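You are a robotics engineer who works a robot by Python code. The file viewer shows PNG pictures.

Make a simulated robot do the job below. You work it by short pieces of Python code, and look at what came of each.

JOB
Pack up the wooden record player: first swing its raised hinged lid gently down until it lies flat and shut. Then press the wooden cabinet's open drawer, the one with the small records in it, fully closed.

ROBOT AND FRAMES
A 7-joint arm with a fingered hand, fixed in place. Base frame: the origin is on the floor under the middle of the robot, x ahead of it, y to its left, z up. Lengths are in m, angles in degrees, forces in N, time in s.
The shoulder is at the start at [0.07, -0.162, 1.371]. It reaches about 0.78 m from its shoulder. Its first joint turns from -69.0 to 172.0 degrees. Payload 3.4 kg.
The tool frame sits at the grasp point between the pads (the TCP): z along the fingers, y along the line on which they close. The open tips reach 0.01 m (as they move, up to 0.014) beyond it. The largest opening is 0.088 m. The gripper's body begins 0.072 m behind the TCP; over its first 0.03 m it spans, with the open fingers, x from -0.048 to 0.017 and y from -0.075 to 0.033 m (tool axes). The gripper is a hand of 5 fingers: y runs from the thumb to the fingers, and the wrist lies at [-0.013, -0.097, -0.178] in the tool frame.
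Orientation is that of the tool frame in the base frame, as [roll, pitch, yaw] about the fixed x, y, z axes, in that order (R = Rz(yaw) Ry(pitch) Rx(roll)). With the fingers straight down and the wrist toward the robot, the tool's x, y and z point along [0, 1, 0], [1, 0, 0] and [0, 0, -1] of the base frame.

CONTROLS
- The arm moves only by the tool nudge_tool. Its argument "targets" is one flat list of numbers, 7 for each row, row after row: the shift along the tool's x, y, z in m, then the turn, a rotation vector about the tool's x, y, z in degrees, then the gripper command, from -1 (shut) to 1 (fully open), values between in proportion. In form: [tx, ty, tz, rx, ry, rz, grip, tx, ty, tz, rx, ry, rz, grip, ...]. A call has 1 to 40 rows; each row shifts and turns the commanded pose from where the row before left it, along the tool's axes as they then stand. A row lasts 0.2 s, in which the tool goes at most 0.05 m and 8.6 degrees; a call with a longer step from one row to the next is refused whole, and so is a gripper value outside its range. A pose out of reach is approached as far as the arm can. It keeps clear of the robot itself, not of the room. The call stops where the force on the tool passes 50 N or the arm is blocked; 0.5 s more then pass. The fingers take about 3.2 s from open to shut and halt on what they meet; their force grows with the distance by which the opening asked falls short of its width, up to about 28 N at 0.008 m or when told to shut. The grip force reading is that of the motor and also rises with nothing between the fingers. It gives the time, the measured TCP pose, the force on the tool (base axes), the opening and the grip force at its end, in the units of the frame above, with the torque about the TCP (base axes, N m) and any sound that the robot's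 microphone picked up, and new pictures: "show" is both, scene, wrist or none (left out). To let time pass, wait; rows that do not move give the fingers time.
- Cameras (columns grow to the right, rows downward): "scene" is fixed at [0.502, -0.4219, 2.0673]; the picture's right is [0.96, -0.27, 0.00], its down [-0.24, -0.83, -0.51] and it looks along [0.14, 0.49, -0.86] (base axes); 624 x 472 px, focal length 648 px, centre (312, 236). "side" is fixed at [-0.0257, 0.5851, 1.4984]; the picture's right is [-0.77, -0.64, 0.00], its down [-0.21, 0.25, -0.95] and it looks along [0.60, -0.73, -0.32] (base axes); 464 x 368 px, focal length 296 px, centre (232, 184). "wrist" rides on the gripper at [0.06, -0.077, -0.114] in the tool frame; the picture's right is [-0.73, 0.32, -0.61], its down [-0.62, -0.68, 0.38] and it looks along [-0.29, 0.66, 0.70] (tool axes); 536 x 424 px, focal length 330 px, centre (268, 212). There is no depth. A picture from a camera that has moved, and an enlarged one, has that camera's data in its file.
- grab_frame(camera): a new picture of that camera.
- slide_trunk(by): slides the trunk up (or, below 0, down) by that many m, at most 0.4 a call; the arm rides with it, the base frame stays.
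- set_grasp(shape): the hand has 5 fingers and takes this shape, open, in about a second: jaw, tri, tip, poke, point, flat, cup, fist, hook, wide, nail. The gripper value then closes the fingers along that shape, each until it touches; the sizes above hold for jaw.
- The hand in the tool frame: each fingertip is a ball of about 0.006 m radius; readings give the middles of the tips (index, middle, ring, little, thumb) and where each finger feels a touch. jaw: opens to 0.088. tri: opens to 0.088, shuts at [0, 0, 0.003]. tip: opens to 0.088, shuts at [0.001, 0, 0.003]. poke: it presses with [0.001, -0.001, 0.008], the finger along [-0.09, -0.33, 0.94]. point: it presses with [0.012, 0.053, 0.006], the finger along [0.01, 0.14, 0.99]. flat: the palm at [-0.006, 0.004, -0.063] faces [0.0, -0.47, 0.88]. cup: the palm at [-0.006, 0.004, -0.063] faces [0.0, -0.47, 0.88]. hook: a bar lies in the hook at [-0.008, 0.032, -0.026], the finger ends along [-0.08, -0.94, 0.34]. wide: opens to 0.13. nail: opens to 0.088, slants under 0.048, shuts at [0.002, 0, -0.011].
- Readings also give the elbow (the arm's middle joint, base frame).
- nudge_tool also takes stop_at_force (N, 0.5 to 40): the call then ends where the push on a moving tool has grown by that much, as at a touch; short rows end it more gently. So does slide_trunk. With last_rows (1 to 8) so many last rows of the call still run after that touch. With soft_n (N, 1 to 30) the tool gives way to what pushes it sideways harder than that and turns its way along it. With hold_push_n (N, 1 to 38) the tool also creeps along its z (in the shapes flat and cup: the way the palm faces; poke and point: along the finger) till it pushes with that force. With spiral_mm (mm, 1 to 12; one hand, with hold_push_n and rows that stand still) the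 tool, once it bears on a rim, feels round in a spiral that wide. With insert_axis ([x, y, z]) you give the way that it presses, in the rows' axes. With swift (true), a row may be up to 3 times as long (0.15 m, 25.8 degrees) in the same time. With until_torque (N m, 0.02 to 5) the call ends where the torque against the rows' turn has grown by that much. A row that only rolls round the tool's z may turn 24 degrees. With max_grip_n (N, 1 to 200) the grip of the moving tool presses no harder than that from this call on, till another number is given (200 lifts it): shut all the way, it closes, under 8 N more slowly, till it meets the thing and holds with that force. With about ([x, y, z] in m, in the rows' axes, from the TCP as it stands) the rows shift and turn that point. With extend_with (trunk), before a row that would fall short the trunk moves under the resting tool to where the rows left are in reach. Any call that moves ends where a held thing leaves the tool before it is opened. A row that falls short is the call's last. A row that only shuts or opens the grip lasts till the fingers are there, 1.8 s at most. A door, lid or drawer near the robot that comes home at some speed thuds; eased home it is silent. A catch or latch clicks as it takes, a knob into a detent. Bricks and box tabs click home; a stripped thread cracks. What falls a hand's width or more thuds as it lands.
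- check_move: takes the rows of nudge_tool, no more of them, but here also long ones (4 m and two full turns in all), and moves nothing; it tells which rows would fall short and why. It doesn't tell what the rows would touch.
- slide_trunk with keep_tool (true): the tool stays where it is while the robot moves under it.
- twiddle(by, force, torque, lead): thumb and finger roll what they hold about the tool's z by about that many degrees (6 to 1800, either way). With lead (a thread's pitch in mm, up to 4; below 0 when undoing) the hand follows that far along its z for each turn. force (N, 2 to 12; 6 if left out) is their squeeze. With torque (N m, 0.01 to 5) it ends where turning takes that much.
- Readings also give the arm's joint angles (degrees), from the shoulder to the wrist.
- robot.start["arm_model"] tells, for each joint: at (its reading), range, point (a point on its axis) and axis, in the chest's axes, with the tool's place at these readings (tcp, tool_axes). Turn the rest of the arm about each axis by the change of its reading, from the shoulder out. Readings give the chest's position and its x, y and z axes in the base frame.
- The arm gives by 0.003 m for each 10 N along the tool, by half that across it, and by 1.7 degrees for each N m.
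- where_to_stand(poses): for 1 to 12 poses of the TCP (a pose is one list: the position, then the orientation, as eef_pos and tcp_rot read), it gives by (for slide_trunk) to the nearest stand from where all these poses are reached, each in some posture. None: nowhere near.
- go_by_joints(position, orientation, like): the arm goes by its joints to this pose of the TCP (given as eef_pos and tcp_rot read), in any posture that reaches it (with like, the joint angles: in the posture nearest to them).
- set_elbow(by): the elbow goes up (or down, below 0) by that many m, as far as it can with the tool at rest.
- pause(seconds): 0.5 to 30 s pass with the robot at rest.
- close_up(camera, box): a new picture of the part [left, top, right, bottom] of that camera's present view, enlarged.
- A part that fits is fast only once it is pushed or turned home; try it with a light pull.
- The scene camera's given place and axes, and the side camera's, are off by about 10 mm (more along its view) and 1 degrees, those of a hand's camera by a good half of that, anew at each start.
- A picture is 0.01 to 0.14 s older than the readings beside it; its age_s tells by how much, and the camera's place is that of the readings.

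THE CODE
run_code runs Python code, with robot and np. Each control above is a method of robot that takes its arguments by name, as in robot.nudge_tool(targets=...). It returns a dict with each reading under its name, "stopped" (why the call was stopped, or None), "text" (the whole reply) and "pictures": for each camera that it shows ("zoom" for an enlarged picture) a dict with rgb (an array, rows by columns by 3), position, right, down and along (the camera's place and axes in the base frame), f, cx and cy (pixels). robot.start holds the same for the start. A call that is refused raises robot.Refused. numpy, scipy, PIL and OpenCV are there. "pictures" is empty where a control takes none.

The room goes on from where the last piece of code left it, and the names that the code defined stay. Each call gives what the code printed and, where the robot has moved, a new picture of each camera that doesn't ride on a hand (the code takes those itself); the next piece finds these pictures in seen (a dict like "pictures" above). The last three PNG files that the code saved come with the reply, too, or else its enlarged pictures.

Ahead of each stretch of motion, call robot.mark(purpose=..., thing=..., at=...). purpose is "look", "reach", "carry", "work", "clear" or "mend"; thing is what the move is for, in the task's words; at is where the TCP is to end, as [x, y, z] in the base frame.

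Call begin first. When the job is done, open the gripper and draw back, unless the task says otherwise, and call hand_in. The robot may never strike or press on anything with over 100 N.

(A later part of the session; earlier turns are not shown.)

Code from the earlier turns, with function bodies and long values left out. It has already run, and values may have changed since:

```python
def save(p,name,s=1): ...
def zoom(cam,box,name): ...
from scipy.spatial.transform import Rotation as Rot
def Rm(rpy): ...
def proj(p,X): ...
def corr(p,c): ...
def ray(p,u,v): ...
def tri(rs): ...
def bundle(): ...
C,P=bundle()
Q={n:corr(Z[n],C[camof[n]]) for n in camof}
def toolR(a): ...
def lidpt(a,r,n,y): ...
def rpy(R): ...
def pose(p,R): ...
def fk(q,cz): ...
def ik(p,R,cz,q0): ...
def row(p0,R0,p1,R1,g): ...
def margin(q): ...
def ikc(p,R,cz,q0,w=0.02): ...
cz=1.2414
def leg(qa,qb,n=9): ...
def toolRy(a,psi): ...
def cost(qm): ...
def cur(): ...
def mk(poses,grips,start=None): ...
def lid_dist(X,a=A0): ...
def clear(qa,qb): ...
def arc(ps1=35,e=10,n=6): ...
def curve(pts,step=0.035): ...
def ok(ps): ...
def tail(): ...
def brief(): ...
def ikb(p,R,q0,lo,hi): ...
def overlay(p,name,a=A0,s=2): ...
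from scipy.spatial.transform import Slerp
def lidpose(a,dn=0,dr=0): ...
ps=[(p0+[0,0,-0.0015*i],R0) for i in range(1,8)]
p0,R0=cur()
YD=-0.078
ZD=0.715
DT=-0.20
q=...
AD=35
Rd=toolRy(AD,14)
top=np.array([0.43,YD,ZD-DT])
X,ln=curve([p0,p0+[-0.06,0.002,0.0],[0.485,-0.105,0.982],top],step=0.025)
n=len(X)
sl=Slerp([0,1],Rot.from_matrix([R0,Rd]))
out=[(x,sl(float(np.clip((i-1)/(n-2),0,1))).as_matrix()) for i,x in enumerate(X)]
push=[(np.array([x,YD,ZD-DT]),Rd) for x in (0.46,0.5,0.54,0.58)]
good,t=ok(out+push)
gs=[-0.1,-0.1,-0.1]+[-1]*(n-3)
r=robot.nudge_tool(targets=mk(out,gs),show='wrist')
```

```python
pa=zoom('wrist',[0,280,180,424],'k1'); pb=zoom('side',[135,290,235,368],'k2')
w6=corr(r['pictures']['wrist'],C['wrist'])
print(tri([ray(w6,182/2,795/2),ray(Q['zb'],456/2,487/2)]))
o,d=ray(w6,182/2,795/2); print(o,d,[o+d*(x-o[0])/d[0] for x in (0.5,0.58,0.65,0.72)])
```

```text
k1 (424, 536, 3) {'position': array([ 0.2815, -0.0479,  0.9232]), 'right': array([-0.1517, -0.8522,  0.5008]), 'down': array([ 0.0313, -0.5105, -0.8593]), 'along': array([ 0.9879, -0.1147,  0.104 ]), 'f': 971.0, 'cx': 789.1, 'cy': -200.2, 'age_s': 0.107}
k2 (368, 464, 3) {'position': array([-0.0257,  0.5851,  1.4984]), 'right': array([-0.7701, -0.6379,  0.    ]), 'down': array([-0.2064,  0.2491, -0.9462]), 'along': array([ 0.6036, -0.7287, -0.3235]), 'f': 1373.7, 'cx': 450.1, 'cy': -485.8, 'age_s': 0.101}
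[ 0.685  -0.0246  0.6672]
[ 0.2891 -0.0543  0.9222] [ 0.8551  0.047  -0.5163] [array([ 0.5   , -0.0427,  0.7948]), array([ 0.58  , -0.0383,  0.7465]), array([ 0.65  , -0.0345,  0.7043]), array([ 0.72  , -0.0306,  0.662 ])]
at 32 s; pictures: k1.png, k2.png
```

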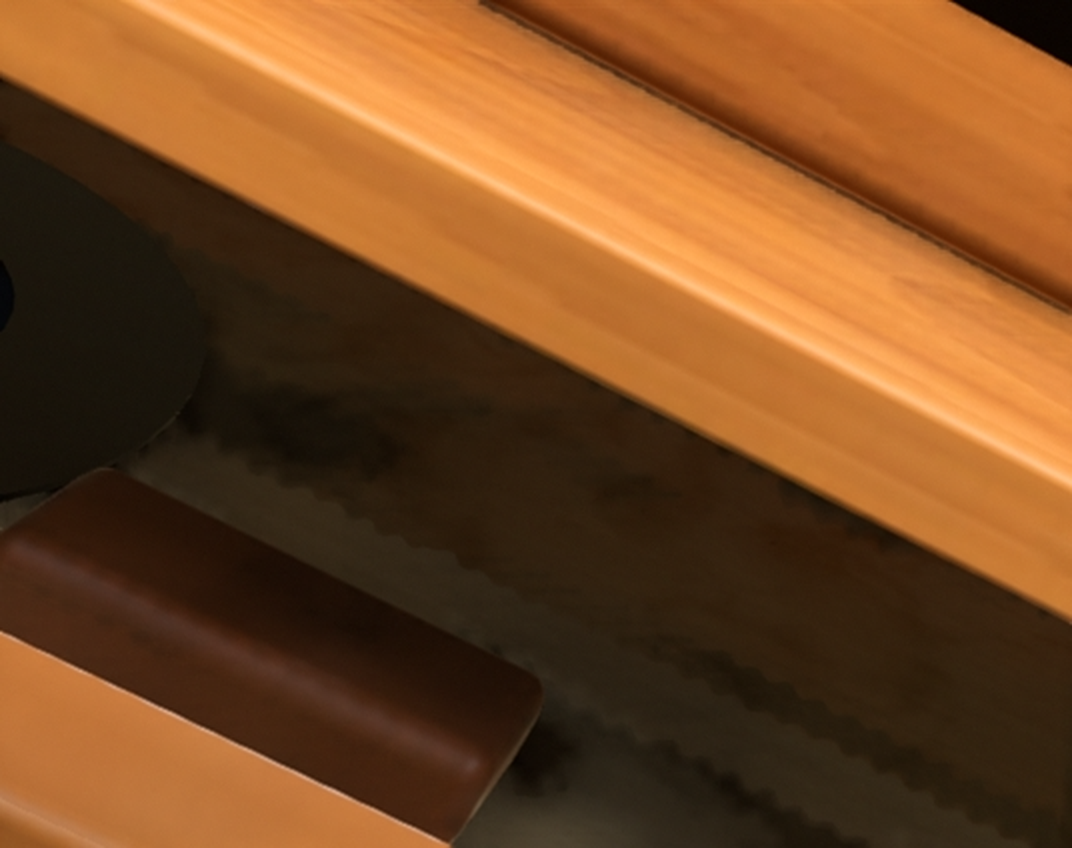

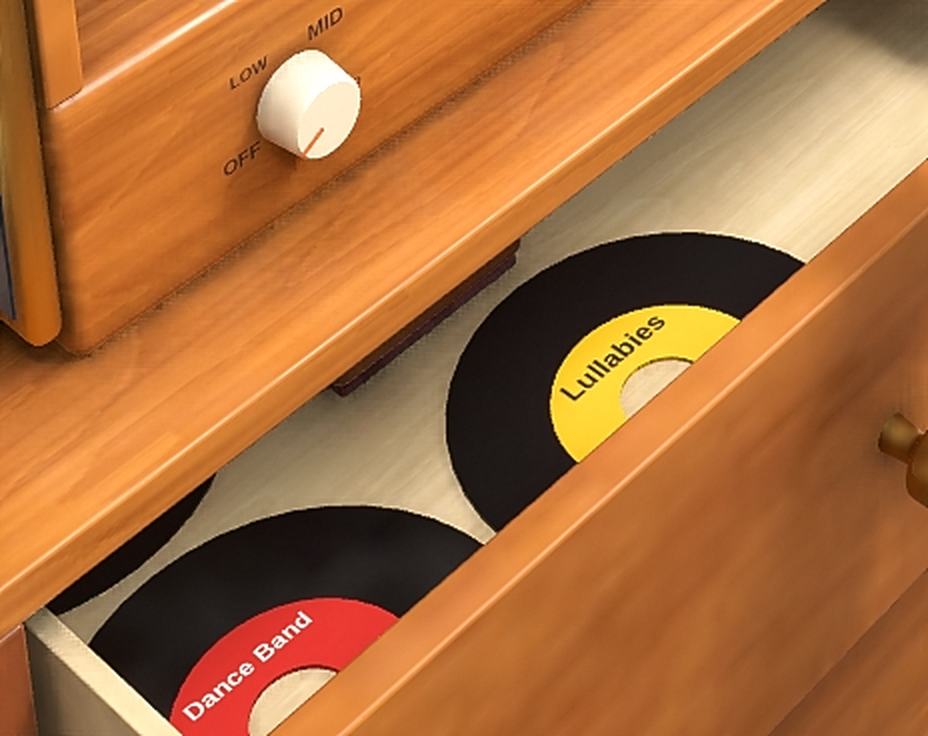

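```python
robot.mark(purpose='reach',thing="cabinet's open drawer",at=[0.43,YD,ZD])
r=robot.slide_trunk(by=DT); brief()
assert r['stopped'] is None
p0,R0=cur()
xs=list(np.linspace(p0[0],0.532,12)[1:])
ps=[(np.array([x,p0[1],p0[2]]),R0) for x in xs]
good,t=ok(ps+[(np.array([0.59,p0[1],p0[2]]),R0)]);print(t);assert good
robot.mark(purpose='work',thing="cabinet's open drawer",at=[0.567,float(p0[1]),float(p0[2])])
r=robot.nudge_tool(targets=mk(ps,-1)); print(r['text'])
if r['stopped'] is None and np.linalg.norm(r['contact_force'])<25:
    p0,R0=cur()
    ps=[(p0+[0.004*i,0,0],R0) for i in range(1,15)]
    r=robot.nudge_tool(targets=mk(ps,-1),stop_at_force=14,show='wrist'); print(r['text'])
    save(r['pictures']['wrist'],'w7.png',2)
zoom('side',[110,240,290,368],'k3');zoom('scene',[200,220,400,472],'k4')
```

```text
{'stopped': None, 'time': 35.1, 'eef_pos': [0.4286, -0.0795, 0.7148], 'tcp_rot': [124.4, -8.1, 101.3], 'contact_force': [-1.0, -0.3, -0.3], 'torque': [0.02, 0.01, 0.0], 'grip_width': 0.0001, 'finger_force': 2.1, 'joint angles': [24.7, 47.0, -85.8, 117.0, -70.3, -68.6, 116.8], 'elbow': [0.1691, -0.3673, 0.8308], 'chest position': [-0.001, -0.002, 1.0413]}
every row is in reach
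time: 37.6
eef_pos: [0.531, -0.0784, 0.715]
tcp_rot: [124.4, -8.2, 101.3]
contact_force: [-3.0, 0.5, -0.9]
torque: [-0.03, -0.03, -0.01]
grip_width: 0.0001
finger_force: 3.4
shape: jaw
fingertips: [[0.0062, 0.0025, 0.0026], [-0.0087, 0.0001, 0.003], [-0.0223, 0.0019, -0.0001], [-0.0354, 0.0047, -0.0104], [-0.0004, -0.0046, 0.0025]]
touch: [-, [-0.0109, 0.0167, -0.0003], [-0.0275, 0.0064, 0.0028], -, -]
joint angles: [34.7, 41.0, -81.1, 101.4, -62.6, -57.1, 121.7]
elbow: [0.2194, -0.3399, 0.8332]
joints allow a turn about the tool's z of: [100.0, -140.0]
trunk travel left (down, up): [-0.526, 0.414]
chest position: [0.0005, -0.0017, 1.041]
chest axes: [[1.0, 0.0, -0.0002], [0.0, 1.0, 0.0016], [0.0002, -0.0016, 1.0]]
time: 40.4
eef_pos: [0.5616, -0.0794, 0.7153]
tcp_rot: [124.3, -8.1, 101.2]
contact_force: [-5.4, -1.2, 1.1]
torque: [0.02, -0.1, -0.1]
grip_width: 0.0001
finger_force: 3.1
shape: jaw
fingertips: [[0.0052, 0.0019, 0.0035], [-0.0092, -0.0008, 0.0016], [-0.0231, 0.0016, -0.0007], [-0.0354, 0.0047, -0.0104], [-0.0004, -0.0046, 0.0025]]
touch: [-, [-0.011, 0.0149, -0.0001], [-0.0263, 0.0146, -0.0038], -, -]
joint angles: [36.8, 38.3, -79.2, 95.1, -62.3, -53.0, 123.8]
elbow: [0.231, -0.3332, 0.8345]
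joints allow a turn about the tool's z of: [100.0, -130.0]
trunk travel left (down, up): [-0.526, 0.414]
chest position: [-0.001, -0.0004, 1.0395]
chest axes: [[1.0, 0.0001, 0.0007], [-0.0001, 1.0, 0.0016], [-0.0007, -0.0016, 1.0]]
heard: click
stopped in row 11: the force on the tool changed by as much as was asked; the commanded pose now lies on the row's line, as far along as the tool got
k3 (368, 464, 3) {'position': array([-0.0257,  0.5851,  1.4984]), 'right': array([-0.7701, -0.6379,  0.    ]), 'down': array([-0.2064,  0.2491, -0.9462]), 'along': array([ 0.6036, -0.7287, -0.3235]), 'f': 763.2, 'cx': 314.5, 'cy': -106.3, 'age_s': 0.125}
k4 (472, 624, 3) {'position': array([ 0.502 , -0.4219,  2.0673]), 'right': array([ 0.9617, -0.2743,  0.    ]), 'down': array([-0.2359, -0.8271, -0.5102]), 'along': array([ 0.1399,  0.4907, -0.86  ]), 'f': 1214.5, 'cx': 334.5, 'cy': 30.0, 'age_s': 0.113}
at 41 s; pictures: scene, side, w7.png, k3.png, k4.png
```

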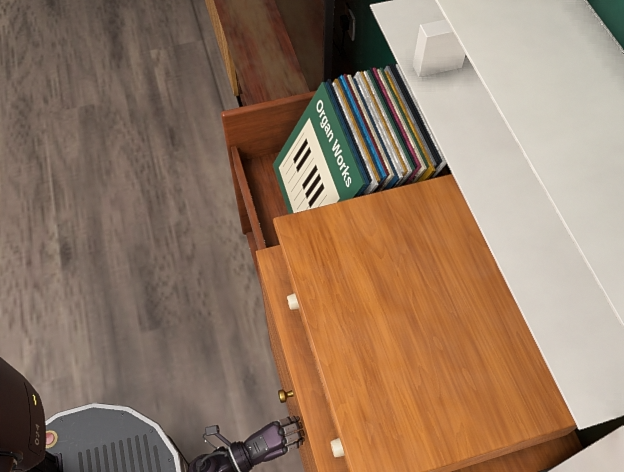

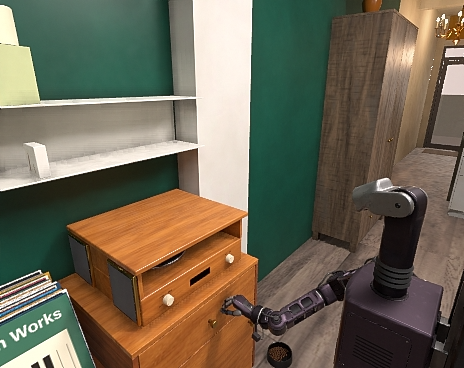

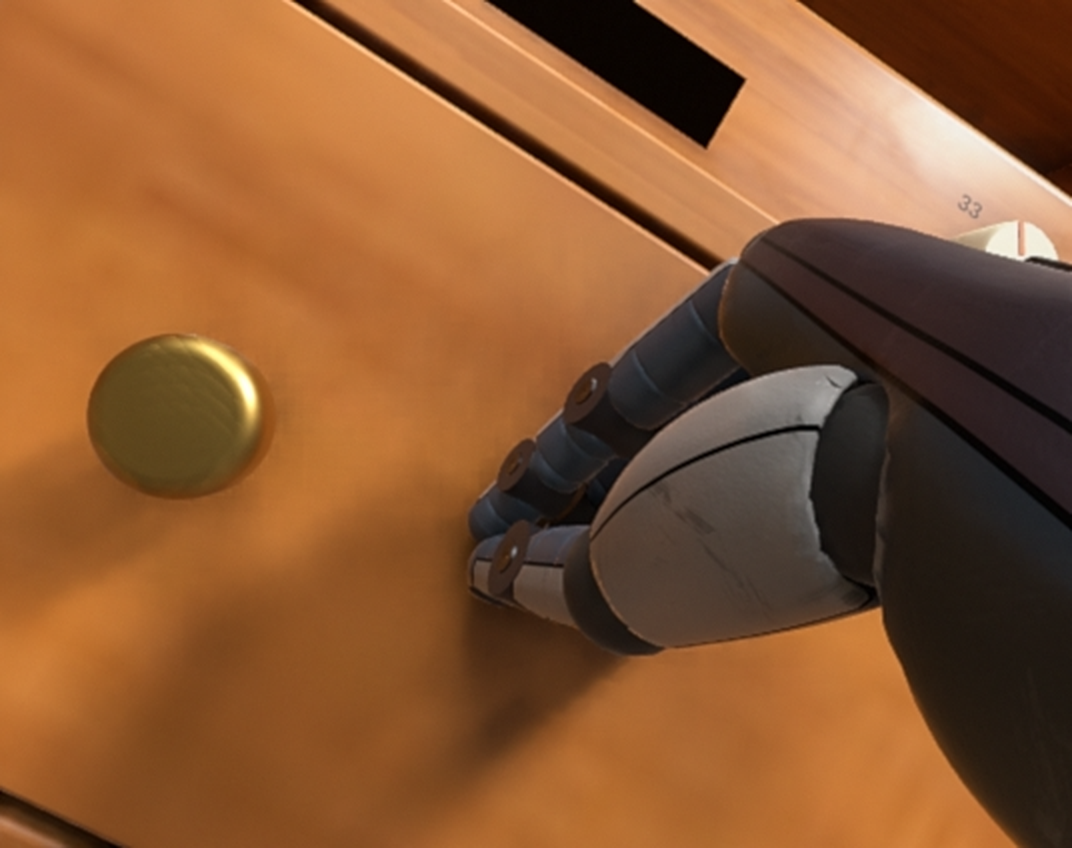

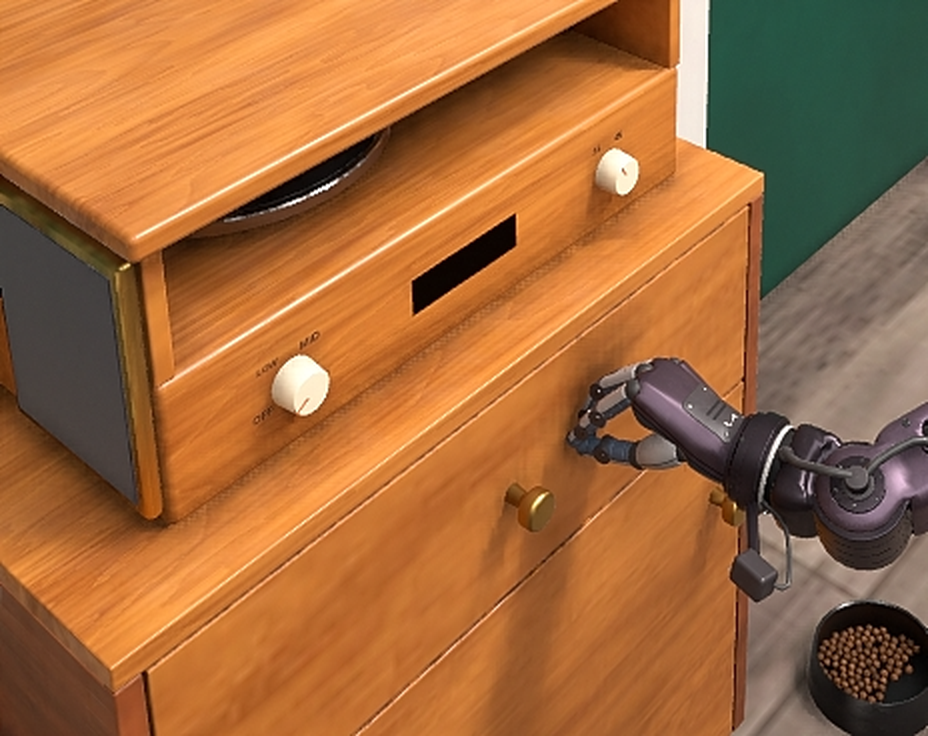

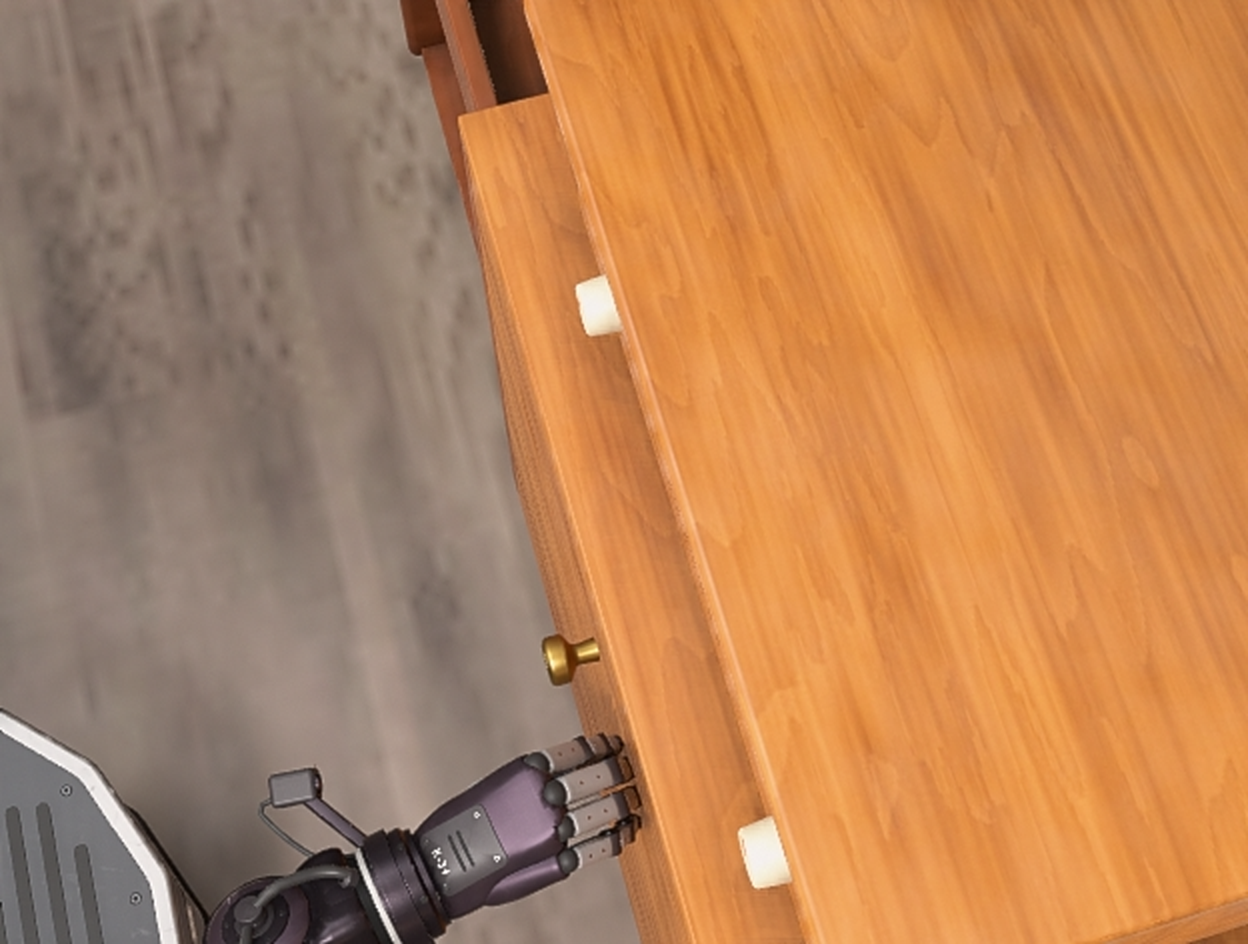

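```python
p0,R0=cur()
ds=[0.012,0.03,0.052,0.076,0.10,0.12,0.132]
ps=[(p0+[-d,-0.15*d,0.2*d],R0) for d in ds]
good,t=ok(ps);print(t);assert good
robot.mark(purpose='clear',thing="cabinet's drawer",at=[float(v) for v in ps[-1][0]])
r=robot.nudge_tool(targets=mk(ps,[-1,1,1,1,1,1,1])+[0,0,0,0,0,0,1]*6); print(r['text'])
zoom('side',[50,180,290,368],'e1');zoom('side',[120,330,170,368],'e2');zoom('side',[215,240,275,300],'e3')
```

```text
every row is in reach
time: 46.0
eef_pos: [0.432, -0.0977, 0.7413]
tcp_rot: [124.5, -8.1, 101.4]
contact_force: [-0.3, 0.6, -0.1]
mean force: [0.05, -0.05, 0.06]
torque: [0.01, 0.02, 0.01]
grip_width: 0.0832
finger_force: 0.1
shape: jaw
fingertips: [[0.0053, 0.0495, 0.0019], [-0.0091, 0.0506, 0.0031], [-0.0223, 0.0495, 0.0005], [-0.0362, 0.0469, -0.0161], [0.0004, -0.0496, 0.0008]]
joint angles: [23.9, 51.9, -81.5, 122.5, -67.7, -65.8, 114.8]
elbow: [0.1603, -0.3879, 0.8495]
joints allow a turn about the tool's z of: [90.0, -120.0]
trunk travel left (down, up): [-0.526, 0.414]
chest position: [-0.0006, -0.002, 1.041]
chest axes: [[1.0, 0.0, -0.0001], [0.0, 1.0, 0.0017], [0.0001, -0.0017, 1.0]]
e1 (368, 464, 3) {'position': array([-0.0257,  0.5851,  1.4984]), 'right': array([-0.7701, -0.6379,  0.    ]), 'down': array([-0.2064,  0.2491, -0.9462]), 'along': array([ 0.6036, -0.7287, -0.3235]), 'f': 572.4, 'cx': 351.9, 'cy': 12.3, 'age_s': 0.129}
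e2 (368, 464, 3) {'position': array([-0.0257,  0.5851,  1.4984]), 'right': array([-0.7701, -0.6379,  0.    ]), 'down': array([-0.2064,  0.2491, -0.9462]), 'along': array([ 0.6036, -0.7287, -0.3235]), 'f': 2747.5, 'cx': 1039.4, 'cy': -1339.5, 'age_s': 0.129}
e3 (368, 464, 3) {'position': array([-0.0257,  0.5851,  1.4984]), 'right': array([-0.7701, -0.6379,  0.    ]), 'down': array([-0.2064,  0.2491, -0.9462]), 'along': array([ 0.6036, -0.7287, -0.3235]), 'f': 1815.9, 'cx': 152.3, 'cy': -343.5, 'age_s': 0.129}
at 46 s; pictures: scene, side, e1.png, e2.png, e3.png
```

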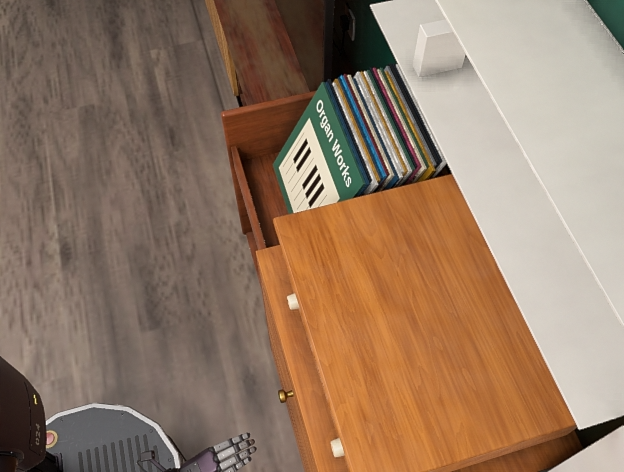

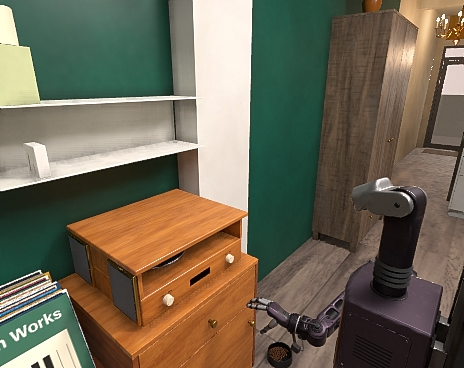

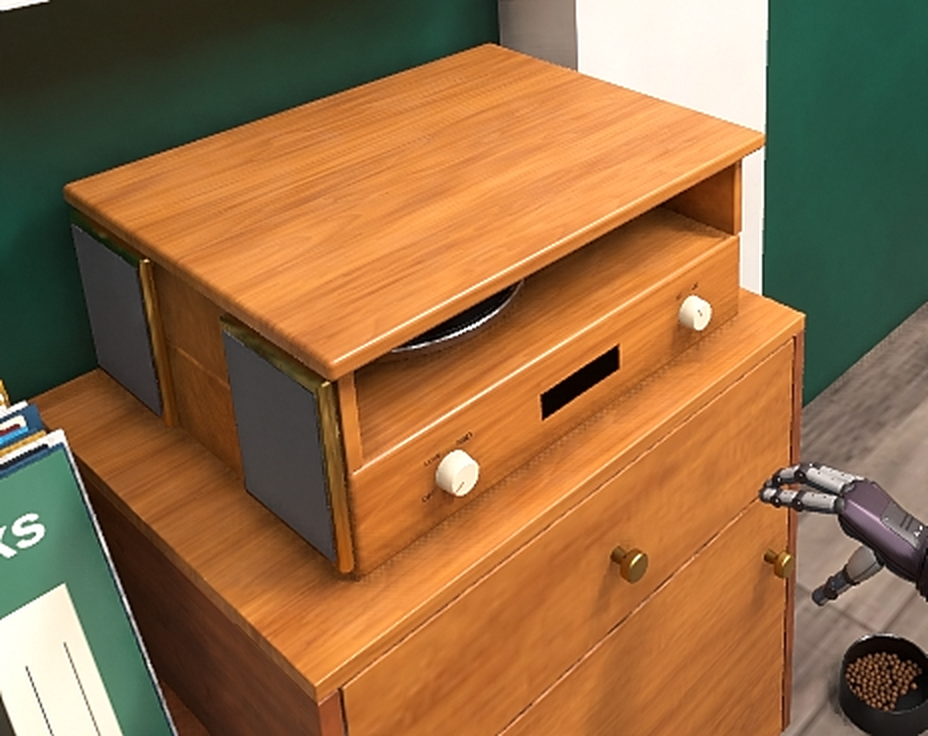

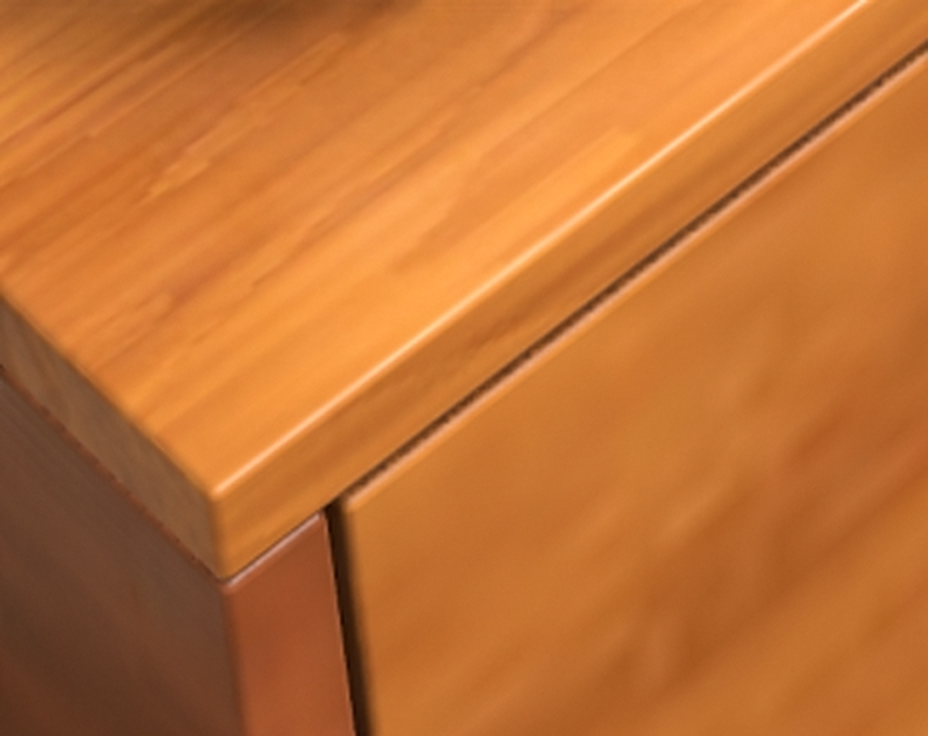

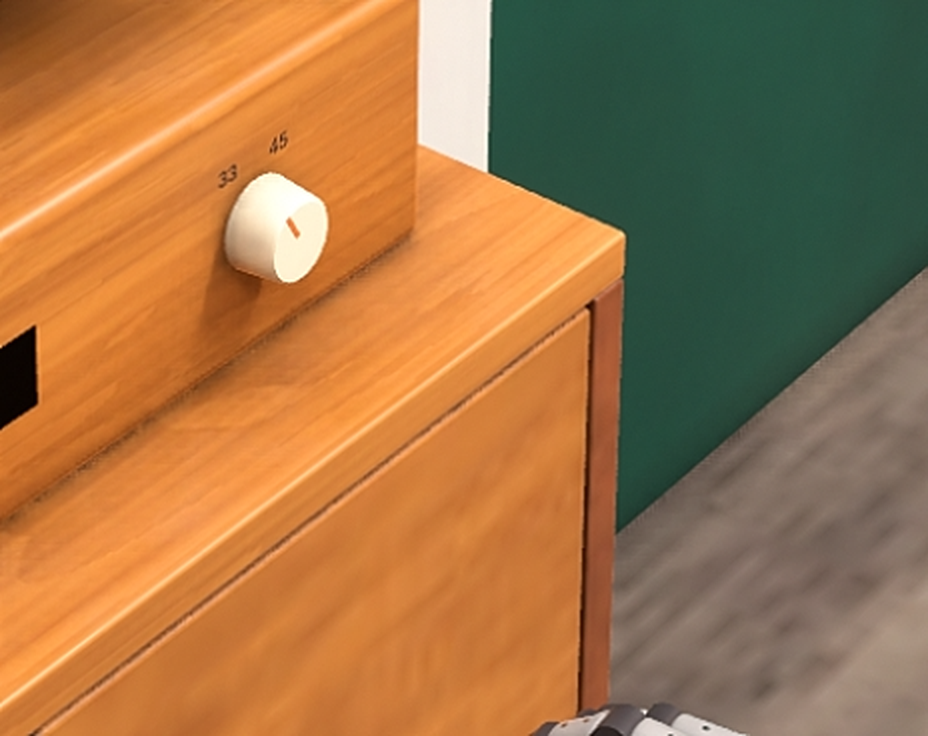

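Request:
hand_in()

```text
Handed in.
```

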